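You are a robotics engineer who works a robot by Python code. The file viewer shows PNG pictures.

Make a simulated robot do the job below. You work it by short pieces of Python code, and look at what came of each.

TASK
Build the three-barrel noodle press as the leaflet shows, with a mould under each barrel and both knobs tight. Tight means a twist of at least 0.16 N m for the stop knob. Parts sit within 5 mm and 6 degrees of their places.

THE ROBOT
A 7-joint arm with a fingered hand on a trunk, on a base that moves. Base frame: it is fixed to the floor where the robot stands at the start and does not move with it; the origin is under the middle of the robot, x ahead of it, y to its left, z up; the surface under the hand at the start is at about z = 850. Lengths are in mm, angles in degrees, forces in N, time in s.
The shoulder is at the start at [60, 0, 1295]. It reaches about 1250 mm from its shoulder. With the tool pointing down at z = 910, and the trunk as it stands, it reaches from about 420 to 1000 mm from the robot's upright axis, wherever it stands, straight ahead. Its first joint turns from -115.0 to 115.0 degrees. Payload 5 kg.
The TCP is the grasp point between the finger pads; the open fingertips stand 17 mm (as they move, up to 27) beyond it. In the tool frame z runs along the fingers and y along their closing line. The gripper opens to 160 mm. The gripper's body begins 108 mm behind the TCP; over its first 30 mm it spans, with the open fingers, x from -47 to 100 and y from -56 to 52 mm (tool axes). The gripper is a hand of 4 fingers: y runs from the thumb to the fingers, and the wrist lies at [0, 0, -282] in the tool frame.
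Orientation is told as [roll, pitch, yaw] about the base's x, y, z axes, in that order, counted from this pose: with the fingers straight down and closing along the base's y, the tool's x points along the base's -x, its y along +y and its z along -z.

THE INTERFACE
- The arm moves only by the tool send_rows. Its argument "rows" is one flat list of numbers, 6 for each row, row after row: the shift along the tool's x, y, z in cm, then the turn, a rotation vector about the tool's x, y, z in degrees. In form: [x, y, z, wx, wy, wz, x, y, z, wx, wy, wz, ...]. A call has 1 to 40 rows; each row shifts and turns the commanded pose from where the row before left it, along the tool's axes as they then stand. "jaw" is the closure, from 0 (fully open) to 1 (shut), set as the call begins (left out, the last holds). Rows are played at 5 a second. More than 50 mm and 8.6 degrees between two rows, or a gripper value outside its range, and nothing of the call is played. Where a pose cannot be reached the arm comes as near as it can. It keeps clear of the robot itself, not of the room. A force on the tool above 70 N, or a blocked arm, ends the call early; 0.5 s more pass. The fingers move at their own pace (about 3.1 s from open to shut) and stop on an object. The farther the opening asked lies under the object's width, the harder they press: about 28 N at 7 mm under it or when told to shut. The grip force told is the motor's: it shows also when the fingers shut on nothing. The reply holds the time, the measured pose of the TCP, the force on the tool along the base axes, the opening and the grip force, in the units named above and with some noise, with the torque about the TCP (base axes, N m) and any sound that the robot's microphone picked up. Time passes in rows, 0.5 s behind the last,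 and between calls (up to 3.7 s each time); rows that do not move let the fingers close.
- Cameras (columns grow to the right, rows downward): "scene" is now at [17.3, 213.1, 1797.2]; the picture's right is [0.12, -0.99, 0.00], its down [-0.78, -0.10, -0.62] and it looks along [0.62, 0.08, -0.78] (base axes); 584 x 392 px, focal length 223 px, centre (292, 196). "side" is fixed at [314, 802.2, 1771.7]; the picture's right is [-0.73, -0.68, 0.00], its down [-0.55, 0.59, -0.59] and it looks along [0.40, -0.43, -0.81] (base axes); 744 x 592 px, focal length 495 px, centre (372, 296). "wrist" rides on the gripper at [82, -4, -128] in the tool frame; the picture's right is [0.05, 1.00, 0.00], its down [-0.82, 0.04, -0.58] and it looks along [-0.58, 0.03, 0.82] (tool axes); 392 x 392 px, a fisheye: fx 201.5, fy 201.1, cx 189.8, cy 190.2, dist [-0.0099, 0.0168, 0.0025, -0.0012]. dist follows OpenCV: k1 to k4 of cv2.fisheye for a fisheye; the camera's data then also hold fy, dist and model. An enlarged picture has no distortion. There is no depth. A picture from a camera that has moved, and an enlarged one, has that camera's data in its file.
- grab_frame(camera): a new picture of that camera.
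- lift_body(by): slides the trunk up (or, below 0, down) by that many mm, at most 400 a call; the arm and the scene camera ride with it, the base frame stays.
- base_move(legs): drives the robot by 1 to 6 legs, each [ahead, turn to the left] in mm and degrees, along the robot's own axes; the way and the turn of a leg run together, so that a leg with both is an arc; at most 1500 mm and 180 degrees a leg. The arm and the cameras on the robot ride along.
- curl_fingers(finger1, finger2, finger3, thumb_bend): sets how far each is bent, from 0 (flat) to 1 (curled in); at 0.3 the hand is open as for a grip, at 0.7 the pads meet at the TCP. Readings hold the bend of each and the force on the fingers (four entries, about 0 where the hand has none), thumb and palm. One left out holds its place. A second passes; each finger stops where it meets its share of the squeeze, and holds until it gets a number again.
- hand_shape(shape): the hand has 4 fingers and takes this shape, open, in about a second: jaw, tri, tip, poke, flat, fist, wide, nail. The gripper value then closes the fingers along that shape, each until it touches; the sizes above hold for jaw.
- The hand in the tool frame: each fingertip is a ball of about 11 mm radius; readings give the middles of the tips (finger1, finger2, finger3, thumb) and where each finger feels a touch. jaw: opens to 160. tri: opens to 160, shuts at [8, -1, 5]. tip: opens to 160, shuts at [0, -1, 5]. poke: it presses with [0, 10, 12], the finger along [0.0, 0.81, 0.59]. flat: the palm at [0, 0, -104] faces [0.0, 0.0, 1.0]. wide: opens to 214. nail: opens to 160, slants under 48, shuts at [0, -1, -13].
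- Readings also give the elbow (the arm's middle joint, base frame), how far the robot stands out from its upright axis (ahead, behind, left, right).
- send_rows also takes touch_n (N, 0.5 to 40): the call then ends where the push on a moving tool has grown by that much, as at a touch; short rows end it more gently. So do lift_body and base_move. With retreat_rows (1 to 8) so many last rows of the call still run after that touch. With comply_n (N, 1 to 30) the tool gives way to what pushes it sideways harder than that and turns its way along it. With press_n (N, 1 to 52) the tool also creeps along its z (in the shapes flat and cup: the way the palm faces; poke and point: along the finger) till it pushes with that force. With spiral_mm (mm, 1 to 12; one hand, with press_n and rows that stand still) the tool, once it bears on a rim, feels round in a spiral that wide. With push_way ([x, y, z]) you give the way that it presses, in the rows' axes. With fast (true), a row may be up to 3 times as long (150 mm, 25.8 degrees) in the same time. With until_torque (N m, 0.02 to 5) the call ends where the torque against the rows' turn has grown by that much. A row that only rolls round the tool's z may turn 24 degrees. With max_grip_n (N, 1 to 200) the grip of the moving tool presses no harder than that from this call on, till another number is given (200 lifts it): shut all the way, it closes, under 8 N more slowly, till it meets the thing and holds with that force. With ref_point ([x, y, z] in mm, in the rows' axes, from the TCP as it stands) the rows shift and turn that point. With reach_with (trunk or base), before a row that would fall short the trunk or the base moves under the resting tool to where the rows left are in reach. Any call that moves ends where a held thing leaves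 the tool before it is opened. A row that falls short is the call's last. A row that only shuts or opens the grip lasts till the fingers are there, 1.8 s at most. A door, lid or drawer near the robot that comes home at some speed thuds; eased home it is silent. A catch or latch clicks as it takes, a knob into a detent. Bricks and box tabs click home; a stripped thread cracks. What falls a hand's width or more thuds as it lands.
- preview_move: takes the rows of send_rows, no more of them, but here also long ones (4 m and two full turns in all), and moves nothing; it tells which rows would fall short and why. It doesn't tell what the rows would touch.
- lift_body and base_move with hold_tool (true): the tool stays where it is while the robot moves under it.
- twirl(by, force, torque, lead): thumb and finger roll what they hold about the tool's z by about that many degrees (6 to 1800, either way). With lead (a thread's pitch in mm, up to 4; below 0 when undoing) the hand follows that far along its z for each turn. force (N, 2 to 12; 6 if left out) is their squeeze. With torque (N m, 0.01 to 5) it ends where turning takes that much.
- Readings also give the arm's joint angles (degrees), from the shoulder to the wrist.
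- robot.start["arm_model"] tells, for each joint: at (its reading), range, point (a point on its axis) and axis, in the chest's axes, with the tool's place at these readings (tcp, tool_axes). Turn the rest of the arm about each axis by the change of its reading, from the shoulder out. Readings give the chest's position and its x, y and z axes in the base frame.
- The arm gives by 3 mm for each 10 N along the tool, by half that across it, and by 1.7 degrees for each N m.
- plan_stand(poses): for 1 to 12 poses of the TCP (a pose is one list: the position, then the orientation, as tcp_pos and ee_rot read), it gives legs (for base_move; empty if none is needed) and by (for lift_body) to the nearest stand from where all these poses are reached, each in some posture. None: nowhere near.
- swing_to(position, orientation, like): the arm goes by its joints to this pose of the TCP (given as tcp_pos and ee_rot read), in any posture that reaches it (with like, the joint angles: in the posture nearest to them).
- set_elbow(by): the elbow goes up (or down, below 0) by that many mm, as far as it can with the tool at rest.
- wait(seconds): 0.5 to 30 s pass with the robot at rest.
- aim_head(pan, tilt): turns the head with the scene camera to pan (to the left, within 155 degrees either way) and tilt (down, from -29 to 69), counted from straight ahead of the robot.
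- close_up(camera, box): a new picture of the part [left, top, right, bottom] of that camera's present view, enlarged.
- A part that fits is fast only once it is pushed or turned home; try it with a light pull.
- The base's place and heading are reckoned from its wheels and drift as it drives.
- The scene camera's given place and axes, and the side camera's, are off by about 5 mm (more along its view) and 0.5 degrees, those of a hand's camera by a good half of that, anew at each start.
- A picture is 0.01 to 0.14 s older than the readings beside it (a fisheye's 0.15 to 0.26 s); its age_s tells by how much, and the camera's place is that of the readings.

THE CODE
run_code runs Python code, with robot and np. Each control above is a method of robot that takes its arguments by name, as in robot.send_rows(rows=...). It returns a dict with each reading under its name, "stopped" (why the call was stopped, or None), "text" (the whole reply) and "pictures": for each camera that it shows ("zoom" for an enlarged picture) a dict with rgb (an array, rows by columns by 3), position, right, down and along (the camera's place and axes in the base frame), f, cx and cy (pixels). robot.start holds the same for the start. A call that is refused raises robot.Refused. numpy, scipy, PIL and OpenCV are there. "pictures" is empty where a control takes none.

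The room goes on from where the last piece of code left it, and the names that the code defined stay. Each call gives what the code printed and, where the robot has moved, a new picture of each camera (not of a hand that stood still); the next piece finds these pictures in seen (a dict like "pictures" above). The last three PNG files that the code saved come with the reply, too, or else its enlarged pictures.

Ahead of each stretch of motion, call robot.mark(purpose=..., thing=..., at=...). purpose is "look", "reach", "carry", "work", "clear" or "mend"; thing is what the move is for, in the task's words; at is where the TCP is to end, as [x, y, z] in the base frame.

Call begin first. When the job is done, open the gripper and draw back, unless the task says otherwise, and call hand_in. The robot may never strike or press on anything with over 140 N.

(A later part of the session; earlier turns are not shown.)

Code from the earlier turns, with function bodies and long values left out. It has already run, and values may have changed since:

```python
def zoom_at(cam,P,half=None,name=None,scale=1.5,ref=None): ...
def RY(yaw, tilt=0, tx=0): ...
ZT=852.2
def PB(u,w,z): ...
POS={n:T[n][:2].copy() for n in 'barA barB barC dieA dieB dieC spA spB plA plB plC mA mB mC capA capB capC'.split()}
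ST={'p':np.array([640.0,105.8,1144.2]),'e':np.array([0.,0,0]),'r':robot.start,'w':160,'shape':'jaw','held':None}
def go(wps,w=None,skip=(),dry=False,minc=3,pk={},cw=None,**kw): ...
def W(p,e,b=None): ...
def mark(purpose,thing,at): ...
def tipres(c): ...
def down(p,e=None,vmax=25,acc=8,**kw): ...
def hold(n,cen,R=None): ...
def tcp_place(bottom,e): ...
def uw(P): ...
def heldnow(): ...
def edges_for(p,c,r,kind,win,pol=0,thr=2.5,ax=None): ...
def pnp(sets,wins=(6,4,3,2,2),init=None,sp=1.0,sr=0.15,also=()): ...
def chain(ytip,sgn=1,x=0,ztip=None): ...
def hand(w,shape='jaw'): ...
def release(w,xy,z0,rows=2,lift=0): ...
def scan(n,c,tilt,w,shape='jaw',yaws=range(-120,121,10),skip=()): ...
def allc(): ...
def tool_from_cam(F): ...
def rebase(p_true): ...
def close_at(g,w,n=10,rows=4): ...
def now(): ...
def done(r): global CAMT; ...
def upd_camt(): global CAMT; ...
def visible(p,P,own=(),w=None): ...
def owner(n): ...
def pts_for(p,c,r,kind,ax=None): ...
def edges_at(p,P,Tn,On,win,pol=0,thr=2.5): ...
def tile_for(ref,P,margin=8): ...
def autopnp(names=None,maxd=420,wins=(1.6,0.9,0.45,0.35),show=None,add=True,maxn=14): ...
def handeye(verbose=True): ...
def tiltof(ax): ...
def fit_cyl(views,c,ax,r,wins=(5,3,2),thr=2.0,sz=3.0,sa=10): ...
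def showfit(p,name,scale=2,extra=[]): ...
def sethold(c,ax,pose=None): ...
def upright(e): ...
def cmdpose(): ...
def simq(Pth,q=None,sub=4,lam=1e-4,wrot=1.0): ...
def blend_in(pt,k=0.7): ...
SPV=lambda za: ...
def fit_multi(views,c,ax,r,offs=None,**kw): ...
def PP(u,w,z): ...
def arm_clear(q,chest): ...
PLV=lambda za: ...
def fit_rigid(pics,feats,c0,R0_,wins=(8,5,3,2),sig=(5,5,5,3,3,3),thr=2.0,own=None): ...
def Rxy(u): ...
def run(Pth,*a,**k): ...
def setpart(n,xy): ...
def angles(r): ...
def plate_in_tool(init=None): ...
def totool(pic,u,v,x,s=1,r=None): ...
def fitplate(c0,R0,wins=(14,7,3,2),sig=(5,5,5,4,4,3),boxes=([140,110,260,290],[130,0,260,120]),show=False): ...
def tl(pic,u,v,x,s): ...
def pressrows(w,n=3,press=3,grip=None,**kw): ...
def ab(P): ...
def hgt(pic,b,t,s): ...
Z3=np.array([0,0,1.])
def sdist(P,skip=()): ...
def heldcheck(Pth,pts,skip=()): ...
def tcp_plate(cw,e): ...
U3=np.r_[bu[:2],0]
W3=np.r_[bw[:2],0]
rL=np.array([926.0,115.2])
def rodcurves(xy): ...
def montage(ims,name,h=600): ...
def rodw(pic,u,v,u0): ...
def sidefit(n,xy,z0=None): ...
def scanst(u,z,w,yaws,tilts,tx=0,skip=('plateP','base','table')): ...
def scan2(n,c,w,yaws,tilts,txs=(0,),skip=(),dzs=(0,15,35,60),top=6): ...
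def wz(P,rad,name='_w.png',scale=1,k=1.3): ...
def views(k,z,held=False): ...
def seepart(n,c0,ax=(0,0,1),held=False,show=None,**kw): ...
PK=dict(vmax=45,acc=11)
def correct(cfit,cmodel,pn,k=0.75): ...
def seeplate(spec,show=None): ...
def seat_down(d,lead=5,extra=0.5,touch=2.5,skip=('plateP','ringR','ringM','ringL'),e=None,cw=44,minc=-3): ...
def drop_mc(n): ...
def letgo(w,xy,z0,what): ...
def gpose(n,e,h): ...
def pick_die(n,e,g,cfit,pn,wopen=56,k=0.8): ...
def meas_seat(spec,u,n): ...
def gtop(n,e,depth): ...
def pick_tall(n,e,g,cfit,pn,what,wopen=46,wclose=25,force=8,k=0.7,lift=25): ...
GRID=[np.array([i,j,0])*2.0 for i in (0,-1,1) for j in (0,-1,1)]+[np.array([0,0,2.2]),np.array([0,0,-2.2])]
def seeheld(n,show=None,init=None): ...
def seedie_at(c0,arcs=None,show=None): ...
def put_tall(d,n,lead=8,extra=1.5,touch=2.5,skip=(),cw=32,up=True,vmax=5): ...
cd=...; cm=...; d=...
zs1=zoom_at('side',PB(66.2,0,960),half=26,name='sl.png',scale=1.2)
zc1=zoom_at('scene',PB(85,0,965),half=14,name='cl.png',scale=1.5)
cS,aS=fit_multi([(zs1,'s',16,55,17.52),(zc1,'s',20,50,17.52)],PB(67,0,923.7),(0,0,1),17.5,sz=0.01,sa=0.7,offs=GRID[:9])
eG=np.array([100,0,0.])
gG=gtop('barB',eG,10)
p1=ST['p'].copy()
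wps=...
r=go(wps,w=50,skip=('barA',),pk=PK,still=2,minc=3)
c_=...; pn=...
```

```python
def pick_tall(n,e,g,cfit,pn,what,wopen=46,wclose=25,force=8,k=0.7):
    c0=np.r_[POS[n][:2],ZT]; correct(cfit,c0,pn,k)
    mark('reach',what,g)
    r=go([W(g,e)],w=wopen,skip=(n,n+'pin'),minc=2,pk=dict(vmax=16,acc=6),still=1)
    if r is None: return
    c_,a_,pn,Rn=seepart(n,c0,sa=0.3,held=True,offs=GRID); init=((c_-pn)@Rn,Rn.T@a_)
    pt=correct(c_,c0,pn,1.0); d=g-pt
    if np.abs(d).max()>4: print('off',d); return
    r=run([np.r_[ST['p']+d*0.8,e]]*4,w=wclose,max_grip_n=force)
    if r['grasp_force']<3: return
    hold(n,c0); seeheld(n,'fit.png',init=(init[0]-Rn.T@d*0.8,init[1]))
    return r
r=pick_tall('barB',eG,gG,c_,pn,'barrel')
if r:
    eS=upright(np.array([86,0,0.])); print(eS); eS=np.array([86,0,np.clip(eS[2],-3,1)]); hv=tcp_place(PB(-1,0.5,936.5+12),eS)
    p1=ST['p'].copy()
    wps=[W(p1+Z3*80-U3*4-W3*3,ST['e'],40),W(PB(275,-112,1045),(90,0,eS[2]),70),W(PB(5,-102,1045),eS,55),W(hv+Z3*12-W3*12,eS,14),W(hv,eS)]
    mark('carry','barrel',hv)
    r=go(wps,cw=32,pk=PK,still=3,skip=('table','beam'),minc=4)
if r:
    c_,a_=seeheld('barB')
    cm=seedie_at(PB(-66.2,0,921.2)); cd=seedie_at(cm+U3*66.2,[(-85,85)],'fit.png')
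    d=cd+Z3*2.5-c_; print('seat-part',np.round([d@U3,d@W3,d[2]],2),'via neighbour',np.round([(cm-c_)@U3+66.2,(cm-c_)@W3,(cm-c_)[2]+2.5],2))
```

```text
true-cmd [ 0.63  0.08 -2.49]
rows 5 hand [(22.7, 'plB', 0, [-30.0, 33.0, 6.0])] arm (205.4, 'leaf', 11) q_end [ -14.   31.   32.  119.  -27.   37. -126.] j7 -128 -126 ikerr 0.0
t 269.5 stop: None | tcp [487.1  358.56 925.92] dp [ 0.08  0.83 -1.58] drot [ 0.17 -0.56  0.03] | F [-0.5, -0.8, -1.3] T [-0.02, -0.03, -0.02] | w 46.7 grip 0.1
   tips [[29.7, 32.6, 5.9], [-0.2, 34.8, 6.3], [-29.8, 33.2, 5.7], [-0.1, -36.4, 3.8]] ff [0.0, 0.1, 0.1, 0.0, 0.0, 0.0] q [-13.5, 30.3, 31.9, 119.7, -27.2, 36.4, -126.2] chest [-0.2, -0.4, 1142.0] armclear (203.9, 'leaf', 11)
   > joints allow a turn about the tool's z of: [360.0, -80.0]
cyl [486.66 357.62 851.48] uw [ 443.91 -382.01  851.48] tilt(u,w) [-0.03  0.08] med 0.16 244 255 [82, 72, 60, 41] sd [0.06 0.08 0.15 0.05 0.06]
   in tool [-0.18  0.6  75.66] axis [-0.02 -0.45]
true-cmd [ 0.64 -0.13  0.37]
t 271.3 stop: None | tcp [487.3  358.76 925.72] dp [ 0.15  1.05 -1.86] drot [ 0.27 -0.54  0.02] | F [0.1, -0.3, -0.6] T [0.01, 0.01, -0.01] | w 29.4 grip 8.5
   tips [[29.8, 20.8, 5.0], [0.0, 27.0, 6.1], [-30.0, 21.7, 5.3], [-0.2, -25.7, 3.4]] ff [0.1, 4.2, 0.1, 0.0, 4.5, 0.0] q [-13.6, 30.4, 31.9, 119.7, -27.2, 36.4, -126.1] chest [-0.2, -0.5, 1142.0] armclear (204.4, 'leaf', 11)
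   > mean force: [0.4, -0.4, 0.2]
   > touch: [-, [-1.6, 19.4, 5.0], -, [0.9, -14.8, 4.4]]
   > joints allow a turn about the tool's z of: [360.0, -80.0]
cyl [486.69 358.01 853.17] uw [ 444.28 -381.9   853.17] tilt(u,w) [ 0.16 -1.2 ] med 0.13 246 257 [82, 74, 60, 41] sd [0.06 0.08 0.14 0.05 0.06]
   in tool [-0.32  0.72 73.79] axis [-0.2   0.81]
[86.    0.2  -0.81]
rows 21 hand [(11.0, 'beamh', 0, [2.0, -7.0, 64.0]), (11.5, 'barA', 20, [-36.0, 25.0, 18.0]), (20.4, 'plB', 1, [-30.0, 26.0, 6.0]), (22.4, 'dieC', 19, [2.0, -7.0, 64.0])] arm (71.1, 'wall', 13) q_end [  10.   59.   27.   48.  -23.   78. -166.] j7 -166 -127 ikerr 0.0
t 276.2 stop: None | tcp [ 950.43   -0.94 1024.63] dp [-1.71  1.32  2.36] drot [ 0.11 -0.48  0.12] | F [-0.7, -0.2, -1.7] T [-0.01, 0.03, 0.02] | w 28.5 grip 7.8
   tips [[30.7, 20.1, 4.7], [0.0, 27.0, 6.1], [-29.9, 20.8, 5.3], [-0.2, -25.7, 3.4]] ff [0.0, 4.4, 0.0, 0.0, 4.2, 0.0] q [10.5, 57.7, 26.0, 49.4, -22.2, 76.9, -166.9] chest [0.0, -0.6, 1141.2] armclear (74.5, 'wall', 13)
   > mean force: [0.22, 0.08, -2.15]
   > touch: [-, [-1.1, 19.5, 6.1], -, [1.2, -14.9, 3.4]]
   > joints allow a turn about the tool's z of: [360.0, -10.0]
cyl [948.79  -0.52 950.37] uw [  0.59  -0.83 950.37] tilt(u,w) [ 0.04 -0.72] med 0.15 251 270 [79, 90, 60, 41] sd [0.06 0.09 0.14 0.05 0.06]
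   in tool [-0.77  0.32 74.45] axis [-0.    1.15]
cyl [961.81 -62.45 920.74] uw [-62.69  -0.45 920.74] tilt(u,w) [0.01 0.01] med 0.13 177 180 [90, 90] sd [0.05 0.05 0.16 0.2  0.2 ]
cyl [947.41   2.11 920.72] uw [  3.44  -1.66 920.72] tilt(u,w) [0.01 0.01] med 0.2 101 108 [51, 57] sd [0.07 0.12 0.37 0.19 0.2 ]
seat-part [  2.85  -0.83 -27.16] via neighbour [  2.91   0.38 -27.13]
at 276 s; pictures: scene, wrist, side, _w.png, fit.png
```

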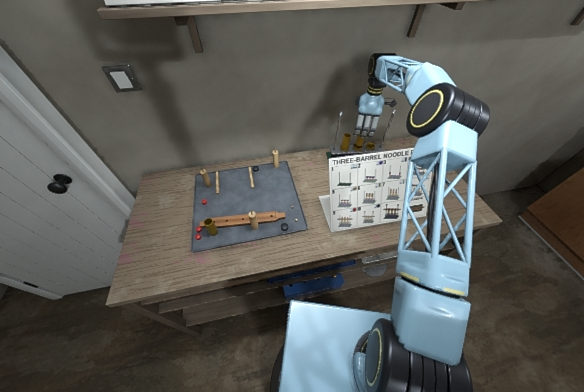

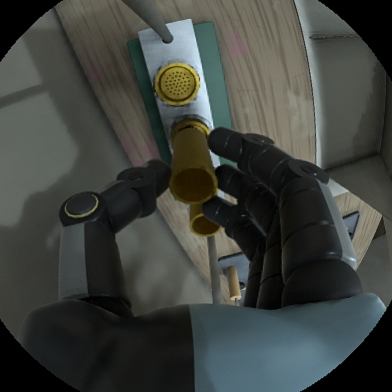

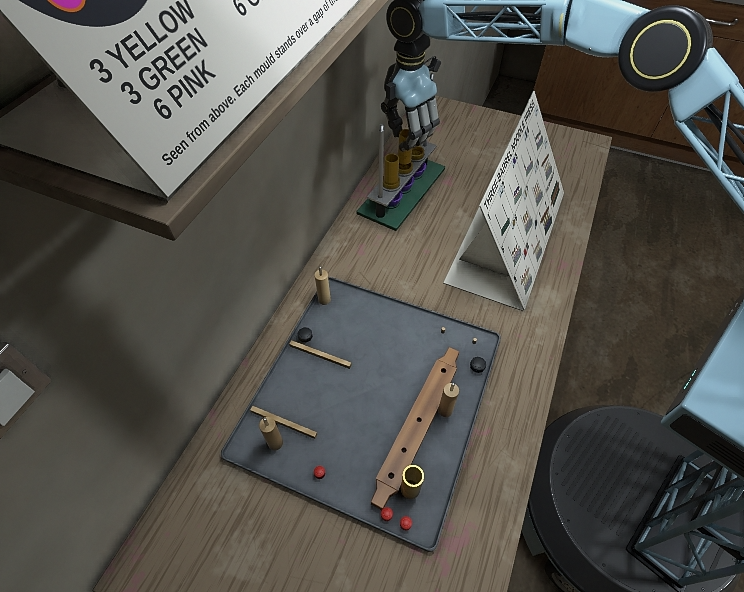

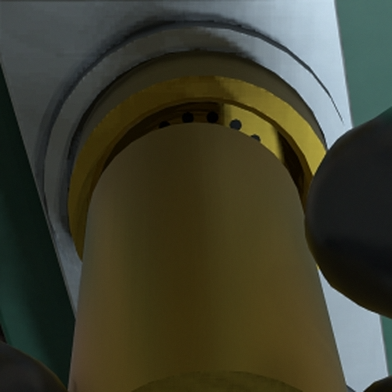

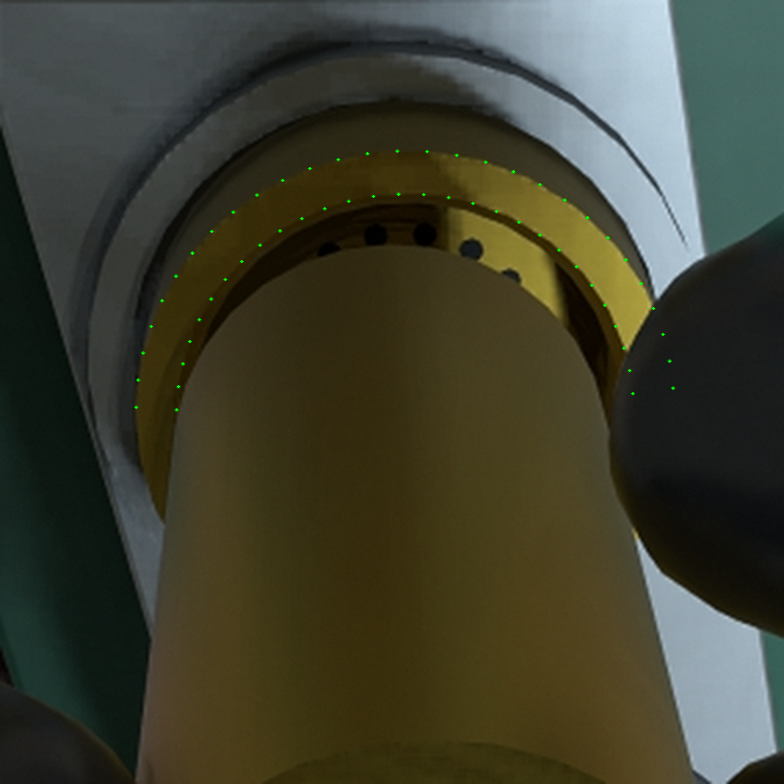

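```python
d=U3*2.4+W3*(-0.4)+Z3*d[2]
r=put_tall(d,'barB',skip=('dieC',))
c_,a_=seeheld('barB'); cm=seedie_at(cm); cd=seedie_at(cm+U3*66.2,[(-85,85)],'fit.png')
d=cd+Z3*2.5-c_; print('seat-part',np.round([d@U3,d@W3,d[2]],2))
def fixedfit(u,z0,r_,s0,s1,c0=None,show=True):
    zs1=zoom_at('side',PB(u,0,z0+(s0+s1)/2),half=26,name='sl.png',scale=1.2)
    zc1=zoom_at('scene',PB(u+10,0,z0+(s0+s1)/2),half=14,name='cl.png',scale=1.5)
    cS,aS=fit_multi([(zs1,'s',s0,s1,r_),(zc1,'s',s0,s1,r_)],PB(u,0,z0) if c0 is None else c0,(0,0,1),r_,sz=0.01,sa=0.7,offs=GRID[:9])
    if show: showfit(zc1,'cl.png',1.5); showfit(zs1,'sl.png',1.2)
    print('mid',uw(cS+aS*(s0+s1)/2)); return cS,aS
_=fixedfit(0,923.7,17.52,18,50)
```

```text
e [86.    0.   -1.15]
rows 8 hand [(5.9, 'barA', 3, [-30.0, 26.0, 6.0])] arm (69.2, 'wall', 13) q_end [  10.   60.   26.   50.  -22.   76. -166.] j7 -167 -166 ikerr 0.0
t 278.0 stop: stopped in row 6: the force on the tool changed by as much as was asked; the commanded pose now lies on the row's line, as far along as the tool got | tcp [ 949.3     0.78 1010.23] dp [-1.  1.  1.] drot [ 0.11 -0.48  0.12] | F [-0.7, -0.2, -1.8] T [0.03, 0.0, -0.05] | w 28.4 grip 8.2
   tips [[30.7, 20.1, 4.7], [0.0, 27.0, 6.1], [-29.9, 20.8, 5.3], [-0.2, -25.7, 3.4]] ff [0.1, 4.6, 0.1, 0.0, 4.5, 0.0] q [10.5, 58.3, 25.9, 50.0, -22.4, 75.7, -166.6] chest [0.0, -0.6, 1141.1] armclear (73.6, 'wall', 13)
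   > touch: [-, [-1.4, 18.9, 6.5], -, [1.1, -14.9, 4.6]]
   > joints allow a turn about the tool's z of: [360.0, -10.0]
   > stopped in row 6: the force on the tool changed by as much as was asked; the commanded pose now lies on the row's line, as far along as the tool got
cyl [951.2    0.47 936.37] uw [  1.08   1.73 936.37] tilt(u,w) [ 0.59 -1.42] med 0.14 252 268 [78, 90, 60, 40] sd [0.06 0.1  0.14 0.05 0.07]
   in tool [-0.49 -0.44 73.75] axis [-0.35  1.93]
cyl [962.44 -62.74 920.94] uw [-63.11   0.11 920.94] tilt(u,w) [0. 0.] med 0.14 179 180 [90, 90] sd [0.05 0.05 0.14 0.2  0.2 ]
cyl [948.2    1.65 920.93] uw [  2.83  -0.97 920.93] tilt(u,w) [ 0.01 -0.02] med 0.29 77 92 [47, 45] sd [0.07 0.14 0.42 0.2  0.2 ]
seat-part [  1.76  -2.7  -12.94]
cyl [952.7   -1.03 923.7 ] uw [ -0.69   2.9  923.7 ] tilt(u,w) [-0.44 -0.91] med 0.27 91 103 [43, 60] sd [0.22 0.22 0.01 0.34 0.33]
mid [ -0.95   2.36 957.69]
at 278 s; pictures: scene, wrist, side, fit.png, cl.png, sl.png
```

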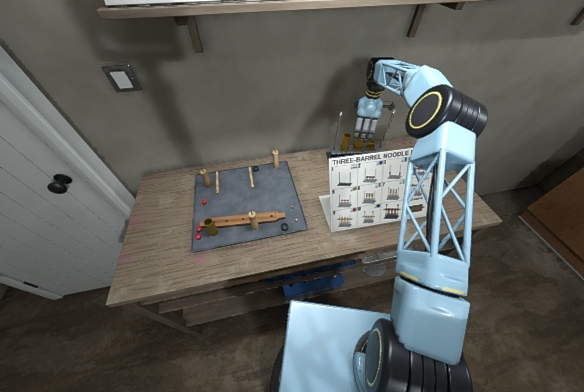

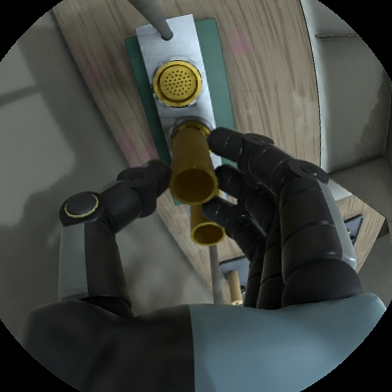

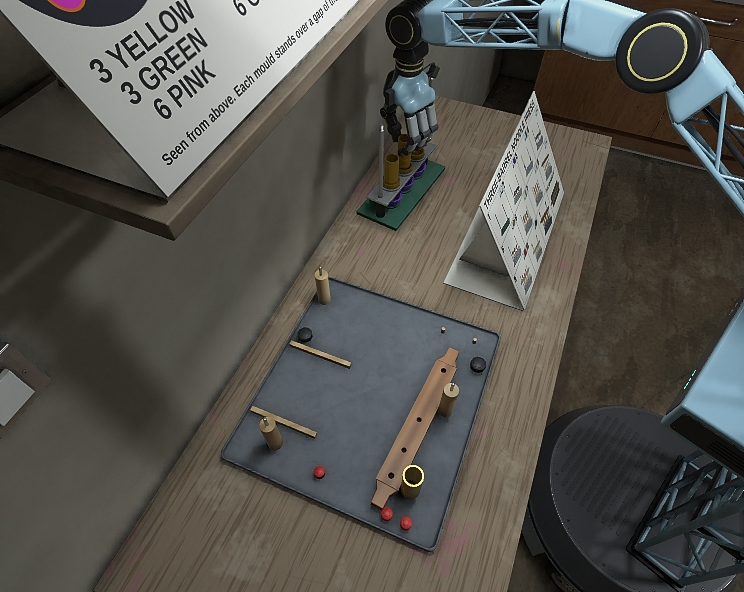

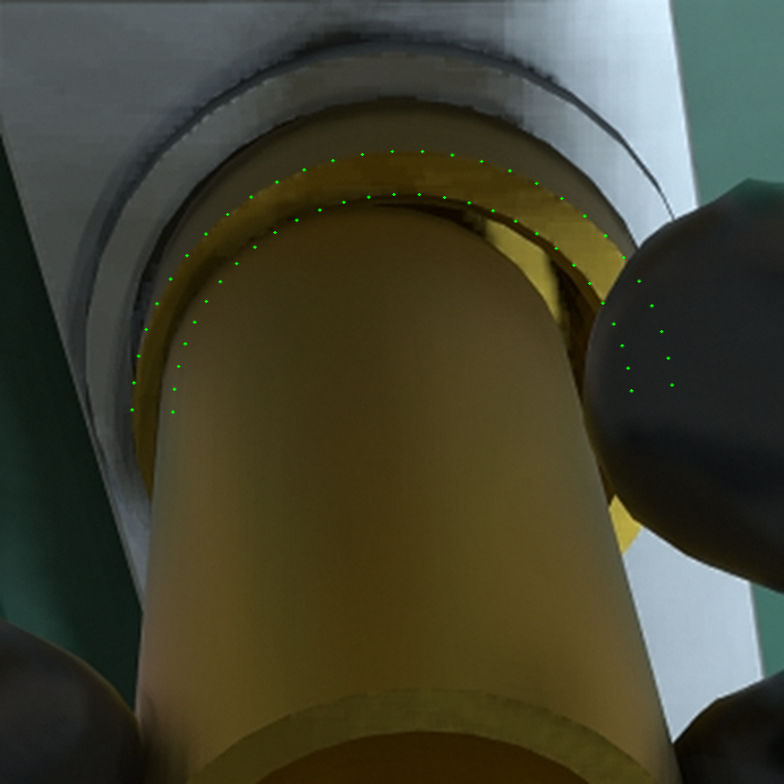

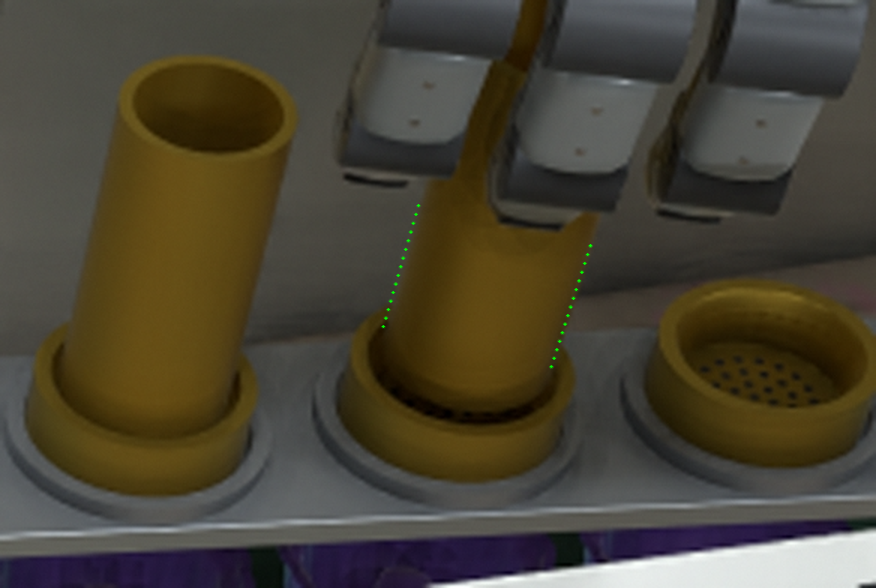

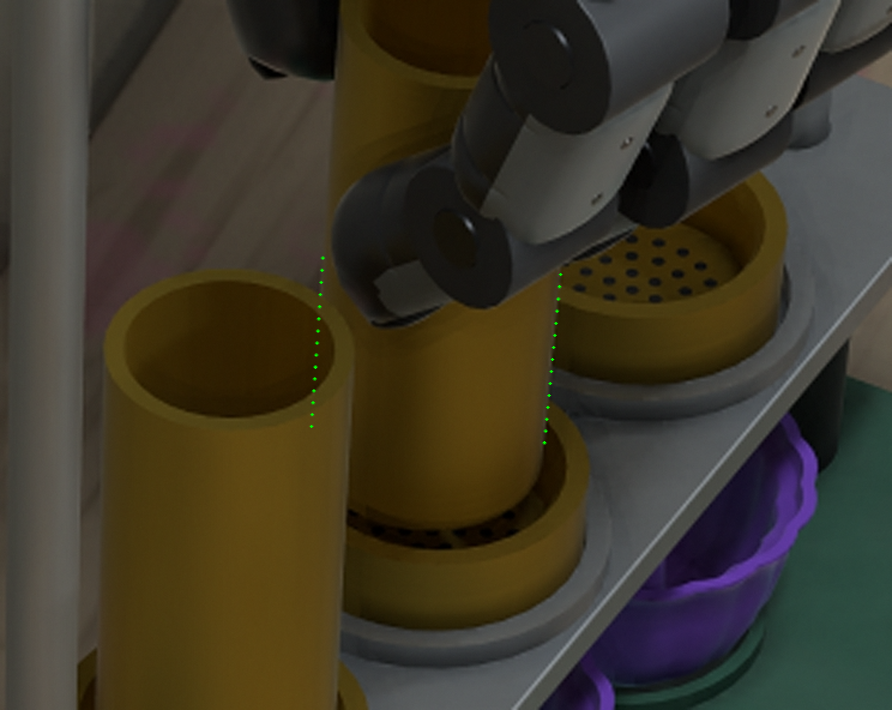

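```python
d=U3*1.3+W3*(-2.3)+Z3*d[2]
r=put_tall(d,'barB',lead=-1.2,skip=('dieC',),up=False,vmax=4)
c_,a_=seeheld('barB'); cm=seedie_at(cm); cd=seedie_at(cm+U3*66.2,[(-85,85)],'fit.png')
d=cd+Z3*2.5-c_; print('seat-part',np.round([d@U3,d@W3,d[2]],2))
_=fixedfit(0,923.7,17.52,18,50)
```

```text
rows 6 hand [(6.5, 'barA', 0, [-30.0, 26.0, 6.0])] arm (73.6, 'wall', 13) q_end [  10.   59.   26.   52.  -22.   75. -166.] j7 -166 -166 ikerr 0.0
t 279.2 stop: stopped in row 4: the force on the tool changed by as much as was asked; the commanded pose now lies on the row's line, as far along as the tool got | tcp [ 947.5     1.49 1009.14] dp [-1.  1.  1.] drot [ 0.1  -0.58  0.12] | F [0.7, 0.3, -1.6] T [-0.03, -0.01, 0.0] | w 27.9 grip 8.1
   tips [[30.7, 20.1, 4.7], [0.2, 27.2, 7.4], [-29.9, 20.8, 5.3], [-0.2, -25.7, 3.4]] ff [0.0, 5.0, 0.0, 0.1, 4.8, 0.1] q [10.6, 57.9, 25.9, 51.0, -22.4, 75.1, -166.4] chest [-0.1, -0.6, 1141.1] armclear (75.8, 'wall', 13)
   > touch: [-, [-1.2, 18.3, 6.3], -, [1.3, -15.7, 4.2]]
   > joints allow a turn about the tool's z of: [360.0, -10.0]
   > stopped in row 4: the force on the tool changed by as much as was asked; the commanded pose now lies on the row's line, as far along as the tool got
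cyl [949.29   1.84 935.26] uw [  2.8    0.13 935.26] tilt(u,w) [ 1.25 -2.84] med 0.13 254 270 [79, 90, 60, 41] sd [0.06 0.1  0.13 0.05 0.06]
   in tool [-0.12 -2.41 72.92] axis [-0.67  3.46]
cyl [961.13 -61.9  920.04] uw [-62.02  -1.01 920.04] tilt(u,w) [0. 0.] med 0.14 178 180 [90, 90] sd [0.05 0.05 0.15 0.2  0.2 ]
cyl [946.81   2.28 919.98] uw [  3.73  -2.21 919.98] tilt(u,w) [ 0.02 -0.02] med 0.24 95 106 [49, 57] sd [0.07 0.12 0.38 0.2  0.2 ]
seat-part [  0.93  -2.35 -12.77]
cyl [952.5   -0.98 923.7 ] uw [ -0.6    2.71 923.7 ] tilt(u,w) [-0.18 -1.68] med 0.54 86 100 [40, 60] sd [0.24 0.22 0.01 0.37 0.34]
mid [ -0.71   1.72 957.69]
at 279 s; pictures: scene, wrist, side, fit.png, cl.png, sl.png
```

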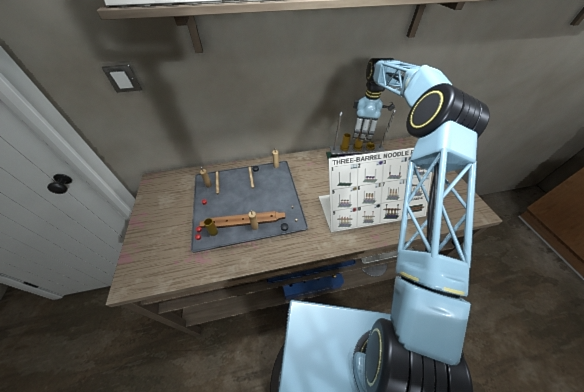

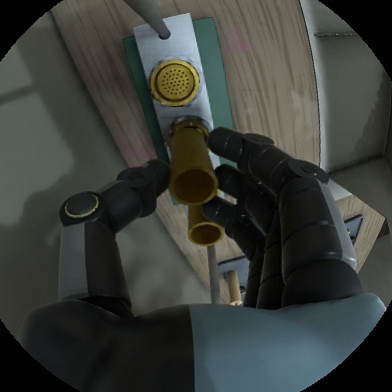

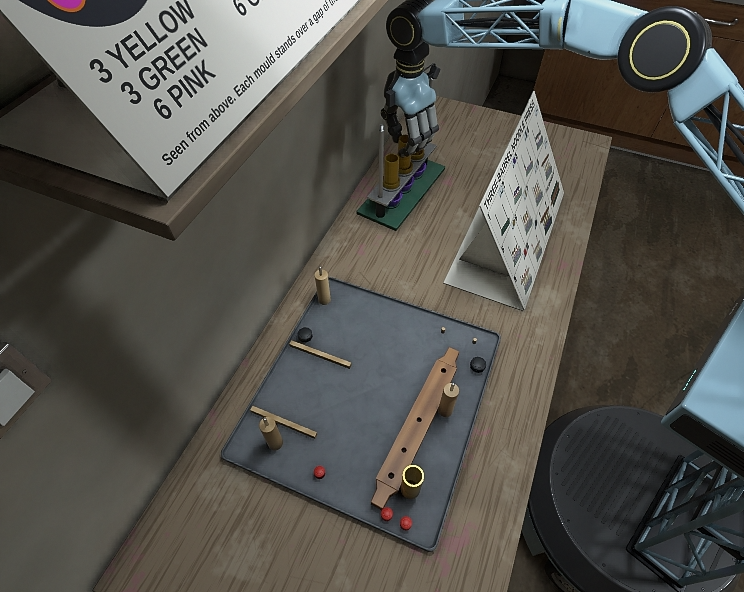

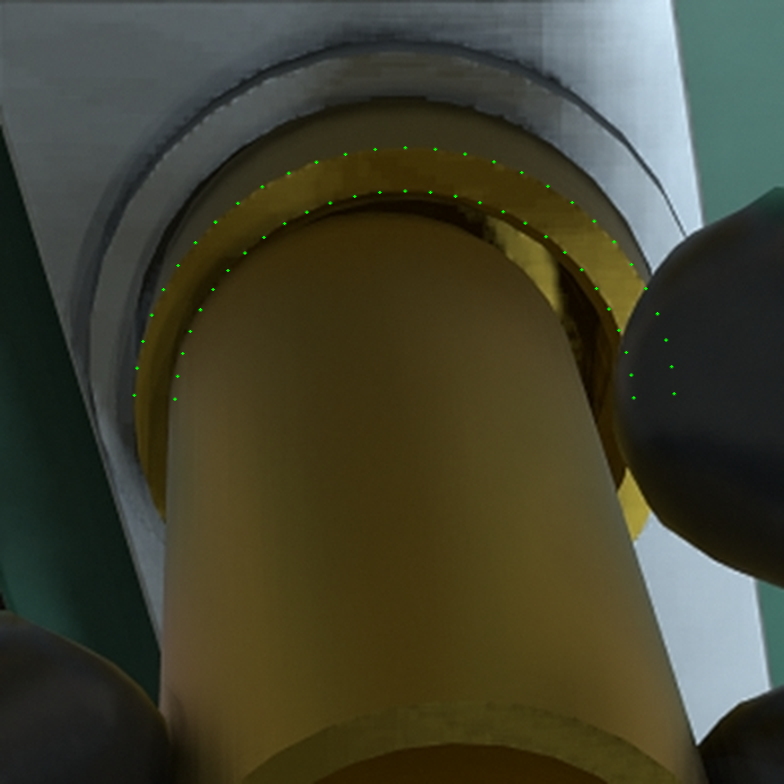

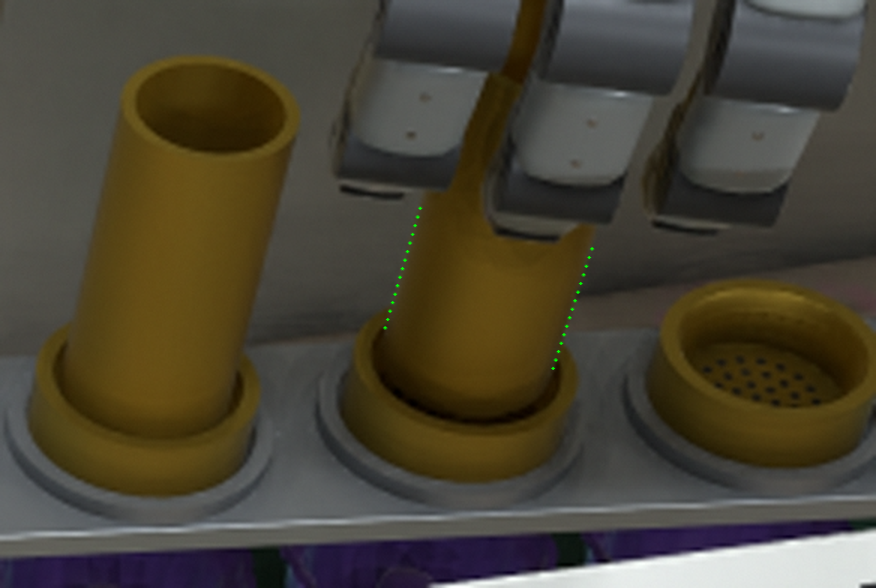

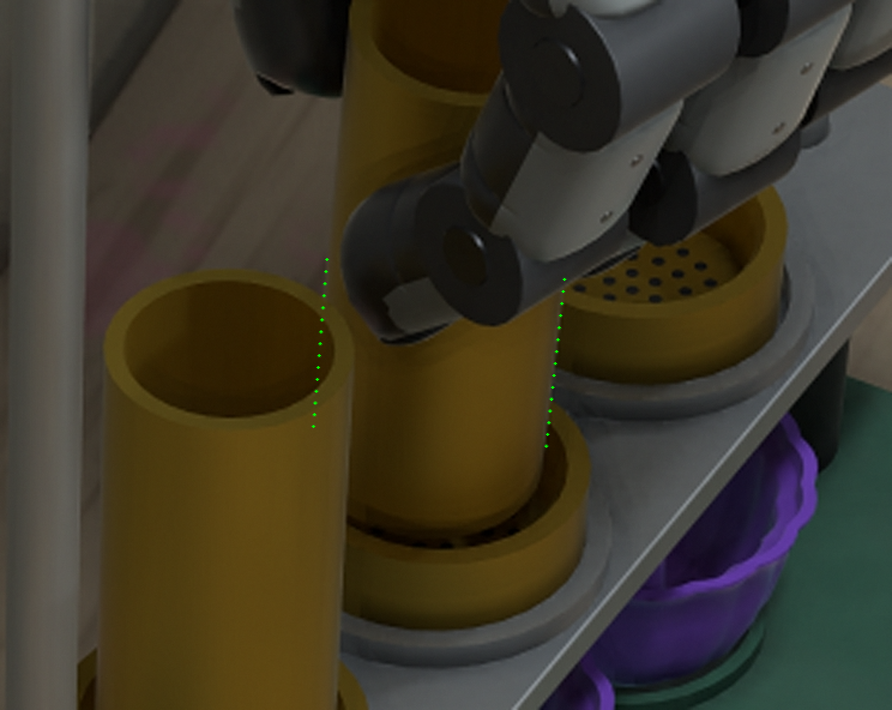

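```python
mark('mend','barrel',ST['p']+Z3*4)
e=upright(ST['e']); e[0]=ST['e'][0]; e[2]=0.75*e[2]+0.25*ST['e'][2]; print(e)
dd=U3*0.9+W3*(-1.9)-(RY(*e)-RY(*ST['e']))@ST['hb']; dd[2]=0
p1=ST['p'].copy()
r=go([W(p1+Z3*4,ST['e'],1),W(p1+Z3*4.5+dd,e)],cw=32,pk=dict(vmax=5,acc=4),skip=('dieC',),minc=2,still=2)
c_,a_=seeheld('barB'); cm=seedie_at(cm); cd=seedie_at(cm+U3*66.2,[(-85,85)],'fit.png')
d=cd+Z3*2.5-c_; print('seat-part',np.round([d@U3,d@W3,d[2]],2))
```

```text
[86.    0.67 -2.8 ]
rows 2 hand [(6.4, 'barA', 0, [-30.0, 26.0, 6.0])] arm (65.6, 'wall', 13) q_end [  10.   60.   26.   47.  -22.   80. -167.] j7 -167 -166 ikerr 0.0
t 280.3 stop: None | tcp [ 947.01   -0.12 1013.54] dp [-1.92 -0.08  0.9 ] drot [ 0.16 -0.17  0.22] | F [0.1, -0.4, -1.5] T [-0.02, 0.02, 0.02] | w 27.4 grip 8.3
   tips [[30.7, 20.1, 4.7], [0.2, 27.2, 7.4], [-29.9, 20.8, 5.3], [-0.2, -25.7, 3.4]] ff [0.1, 4.7, 0.1, 0.1, 4.7, 0.0] q [10.2, 59.8, 26.3, 46.7, -21.6, 79.7, -167.6] chest [0.1, -0.7, 1141.2] armclear (66.2, 'wall', 13)
   > mean force: [-0.21, -0.08, -1.69]
   > touch: [-, [-1.8, 18.1, 6.7], -, [0.2, -16.1, 5.4]]
   > joints allow a turn about the tool's z of: [360.0, -10.0]
cyl [947.52   0.95 939.63] uw [  2.28  -1.78 939.63] tilt(u,w) [ 0.05 -0.39] med 0.12 256 267 [78, 88, 60, 41] sd [0.06 0.08 0.13 0.05 0.06]
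   in tool [ 0.22 -2.24 73.56] axis [-0.98  3.13]
cyl [962.79 -62.47 920.7 ] uw [-62.91   0.5  920.7 ] tilt(u,w) [0.   0.01] med 0.13 178 180 [90, 90] sd [0.05 0.05 0.15 0.2  0.2 ]
cyl [948.61   1.71 920.7 ] uw [  2.81  -0.56 920.7 ] tilt(u,w) [0.   0.01] med 0.19 110 114 [57, 57] sd [0.06 0.12 0.34 0.19 0.2 ]
seat-part [  0.53   1.22 -16.43]
at 280 s; pictures: scene, wrist, side, _w.png, fit.png
```

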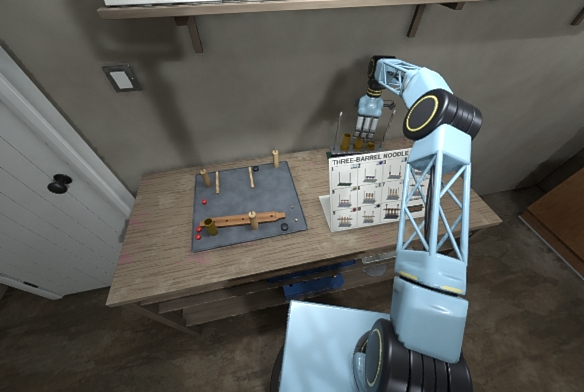

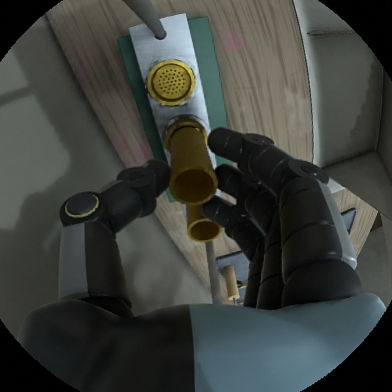

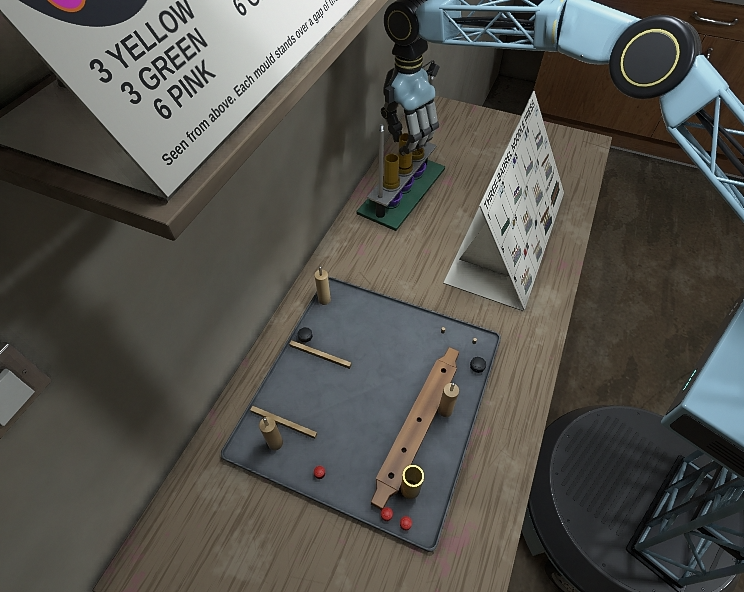

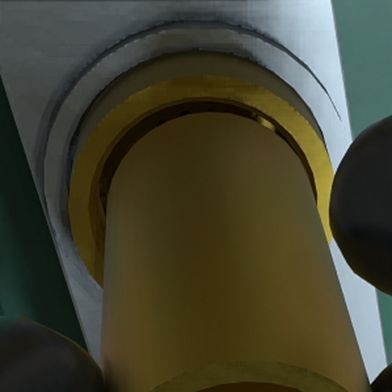

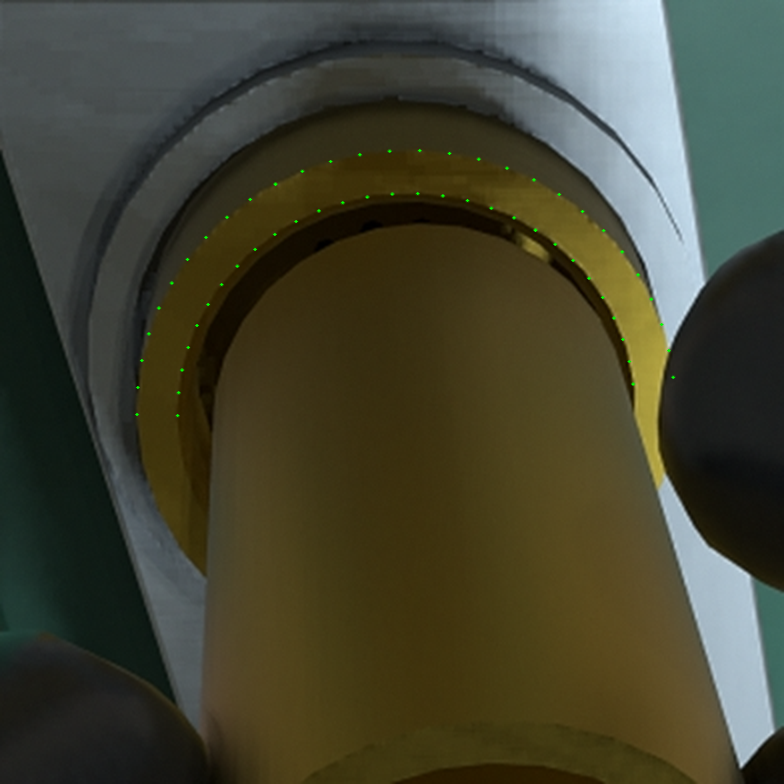

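```python
mark('carry','barrel',ST['p']-Z3*16)
d=U3*0.4+W3*0.5+Z3*d[2]
r=put_tall(d,'barB',lead=1.5,skip=('dieC',),up=False,vmax=4)
c_,a_=seeheld('barB'); cm=seedie_at(cm); cd=seedie_at(cm+U3*66.2,[(-85,85)],'fit.png')
d=cd+Z3*2.5-c_; print('seat-part',np.round([d@U3,d@W3,d[2]],2))
_=fixedfit(0,923.7,17.52,18,50)
```

```text
rows 6 hand [(6.1, 'barA', 1, [-30.0, 26.0, 6.0])] arm (65.1, 'wall', 13) q_end [  10.   61.   26.   48.  -22.   78. -167.] j7 -167 -167 ikerr 0.0
t 282.5 stop: stopped in row 7: the force on the tool changed by as much as was asked; the commanded pose now lies on the row's line, as far along as the tool got | tcp [948.57   1.29 996.14] dp [-1.   -0.08  0.9 ] drot [ 0.26 -0.18  0.12] | F [-0.3, 0.5, -0.7] T [-0.01, 0.01, 0.01] | w 27.4 grip 8.6
   tips [[30.7, 20.1, 4.7], [0.2, 27.2, 7.4], [-29.9, 20.8, 5.3], [-0.2, -25.7, 3.4]] ff [0.1, 5.0, 0.1, 0.0, 5.0, 0.1] q [10.3, 60.5, 26.1, 47.4, -21.8, 78.3, -167.5] chest [-0.1, -0.7, 1141.1] armclear (65.9, 'wall', 13)
   > touch: [-, [-0.9, 17.8, 6.7], -, [1.0, -16.2, 4.9]]
   > joints allow a turn about the tool's z of: [360.0, -10.0]
   > stopped in row 7: the force on the tool changed by as much as was asked; the commanded pose now lies on the row's line, as far along as the tool got
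cyl [947.2    0.31 924.53] uw [  1.72  -2.22 924.53] tilt(u,w) [0.41 0.05] med 0.25 241 265 [75, 90, 60, 40] sd [0.08 0.12 0.14 0.07 0.08]
   in tool [ 1.03 -1.96 72.96] axis [-1.37  2.86]
cyl [961.93 -62.38 921.62] uw [-62.65  -0.32 921.62] tilt(u,w) [0.   0.01] med 0.16 180 180 [90, 90] sd [0.05 0.05 0.13 0.2  0.2 ]
cyl [947.62   1.78 921.39] uw [  3.08  -1.52 921.39] tilt(u,w) [ 0.01 -0.02] med 0.21 106 107 [50, 57] sd [0.07 0.12 0.33 0.19 0.2 ]
seat-part [ 1.36  0.7  -0.65]
cyl [949.65  -1.56 923.7 ] uw [ -0.61  -0.2  923.7 ] tilt(u,w) [-0.25  0.1 ] med 0.54 74 94 [42, 52] sd [0.23 0.22 0.01 0.39 0.38]
mid [ -0.75  -0.14 957.7 ]
at 282 s; pictures: scene, wrist, side, fit.png, cl.png, sl.png
```

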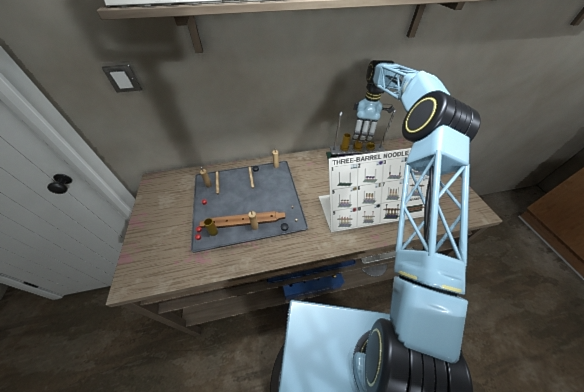

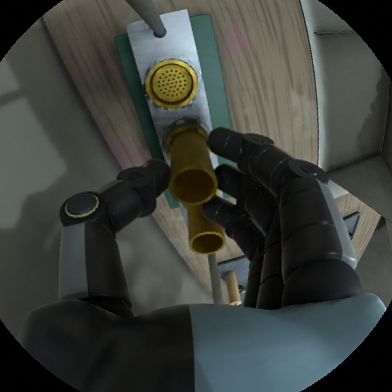

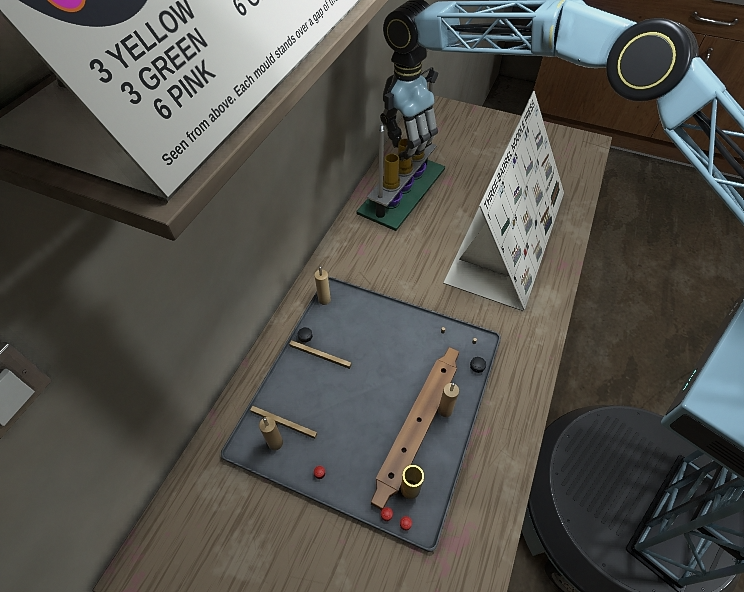

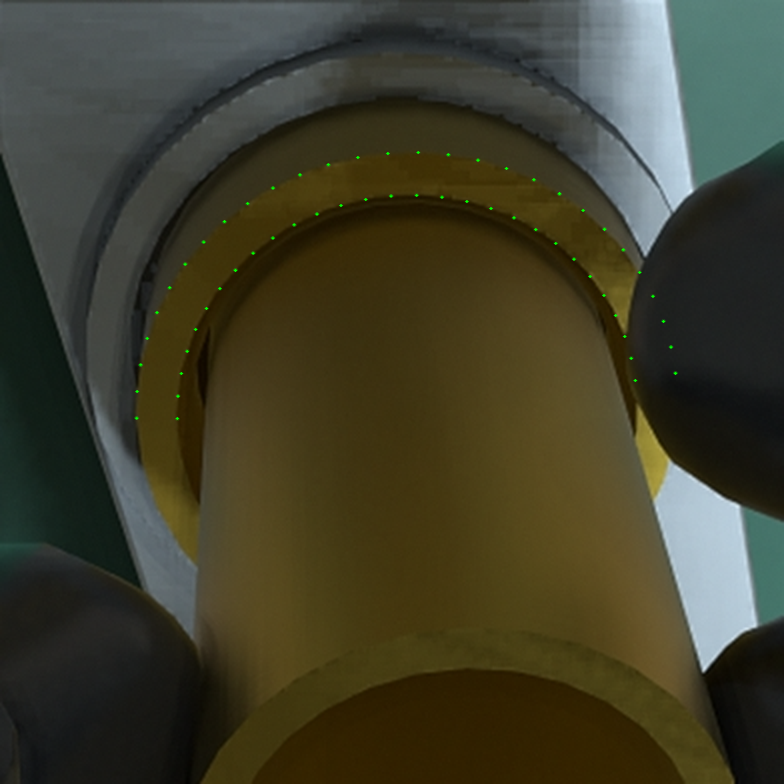

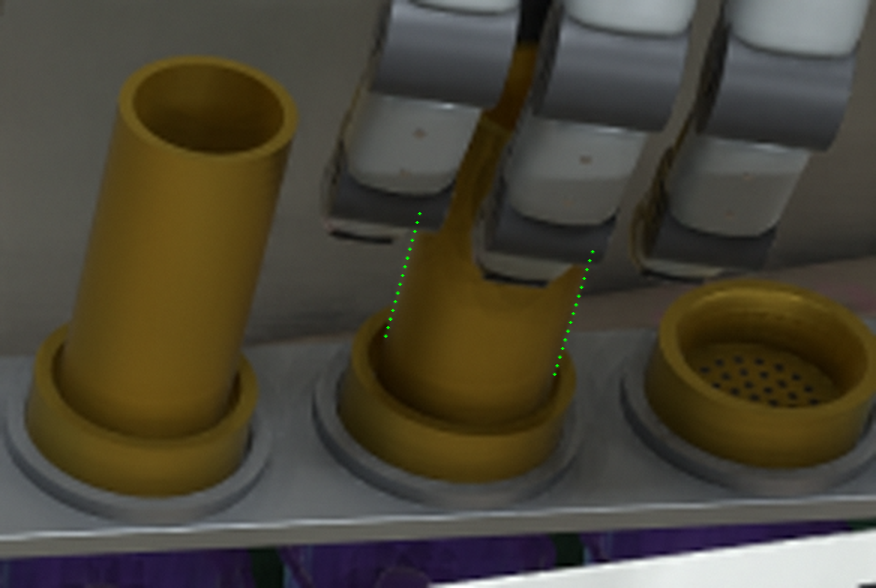

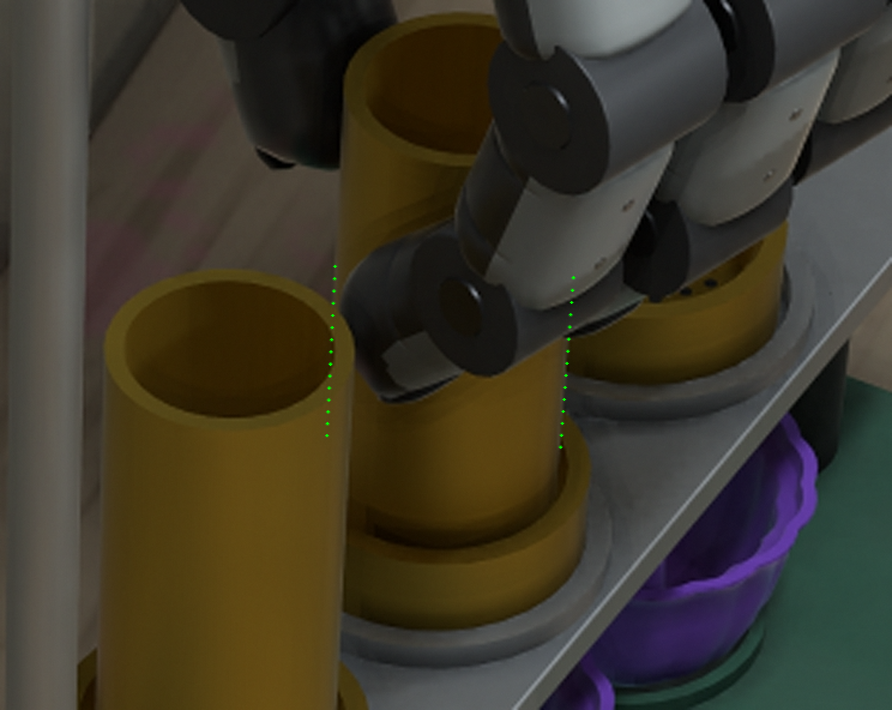

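```python
r=letgo(50,PB(-0.3,0,0)[:2],923.7,'barrel')
eG=np.array([10,6,0.]); gG=gtop('barC',eG,10)
p1=ST['p'].copy()
wps=[W(p1+Z3*42,ST['e'],18),W(PB(5,-102,1048),(86,0,-1),50),W(PB(270,-112,1048),(80,2,0),70),W(gG+Z3*95-U3*20+W3*20,(16,6,0),50),W(gG+Z3*32,eG)]
mark('reach','barrel',gG+Z3*32)
r=go(wps,w=50,skip=('barB',),pk=PK,still=2,minc=3)
if r: c_,a_,pn,Rn=seepart('barC',np.r_[POS['barC'][:2],ZT],sa=0.3,offs=GRID)
```

```text
opened 48.7 [0.0, 0.1, 0.0, 0.0, 0.1, 0.1]
rows 24 hand [(8.6, 'barA', 0, [-30.0, 35.0, 6.0]), (16.9, 'barC', 23, [0.0, 35.0, 6.0]), (24.3, 'rodL', 7, [0.0, -65.0, -57.0]), (47.4, 'leafback', 5, [30.0, 54.0, -26.0])] arm (64.6, 'wall', 13) q_end [-51.  34.  11. 101. -16.  43. -28.] j7 -167 -28 ikerr 0.0001
t 289.2 stop: None | tcp [423.35 580.23 963.07] dp [-4.37 -2.64  3.6 ] drot [-0.09 -0.2   0.5 ] | F [0.6, 0.5, 0.5] T [0.0, 0.01, 0.02] | w 48.9 grip 0.1
   tips [[30.0, 34.9, 6.1], [-0.8, 36.3, 6.9], [-30.2, 34.8, 6.7], [0.7, -36.9, 4.2]] ff [0.0, 0.0, 0.0, 0.0, 0.0, 0.0] q [-50.5, 33.2, 12.1, 102.1, -17.1, 42.5, -27.7] chest [-0.3, -0.4, 1141.2] armclear (284.0, 'brh0', 8)
   > mean force: [0.52, 0.15, -0.12]
   > joints allow a turn about the tool's z of: [250.0, -180.0]
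cyl [428.64 581.82 851.17] uw [ 675.18 -394.03  851.17] tilt(u,w) [0.07 0.12] med 0.15 256 269 [90, 78, 60, 41] sd [0.1  0.07 0.16 0.07 0.06]
   in tool [  7.51   0.87 111.47] axis [-6.22 -0.04]
at 289 s; pictures: scene, wrist, side, _w.png
```

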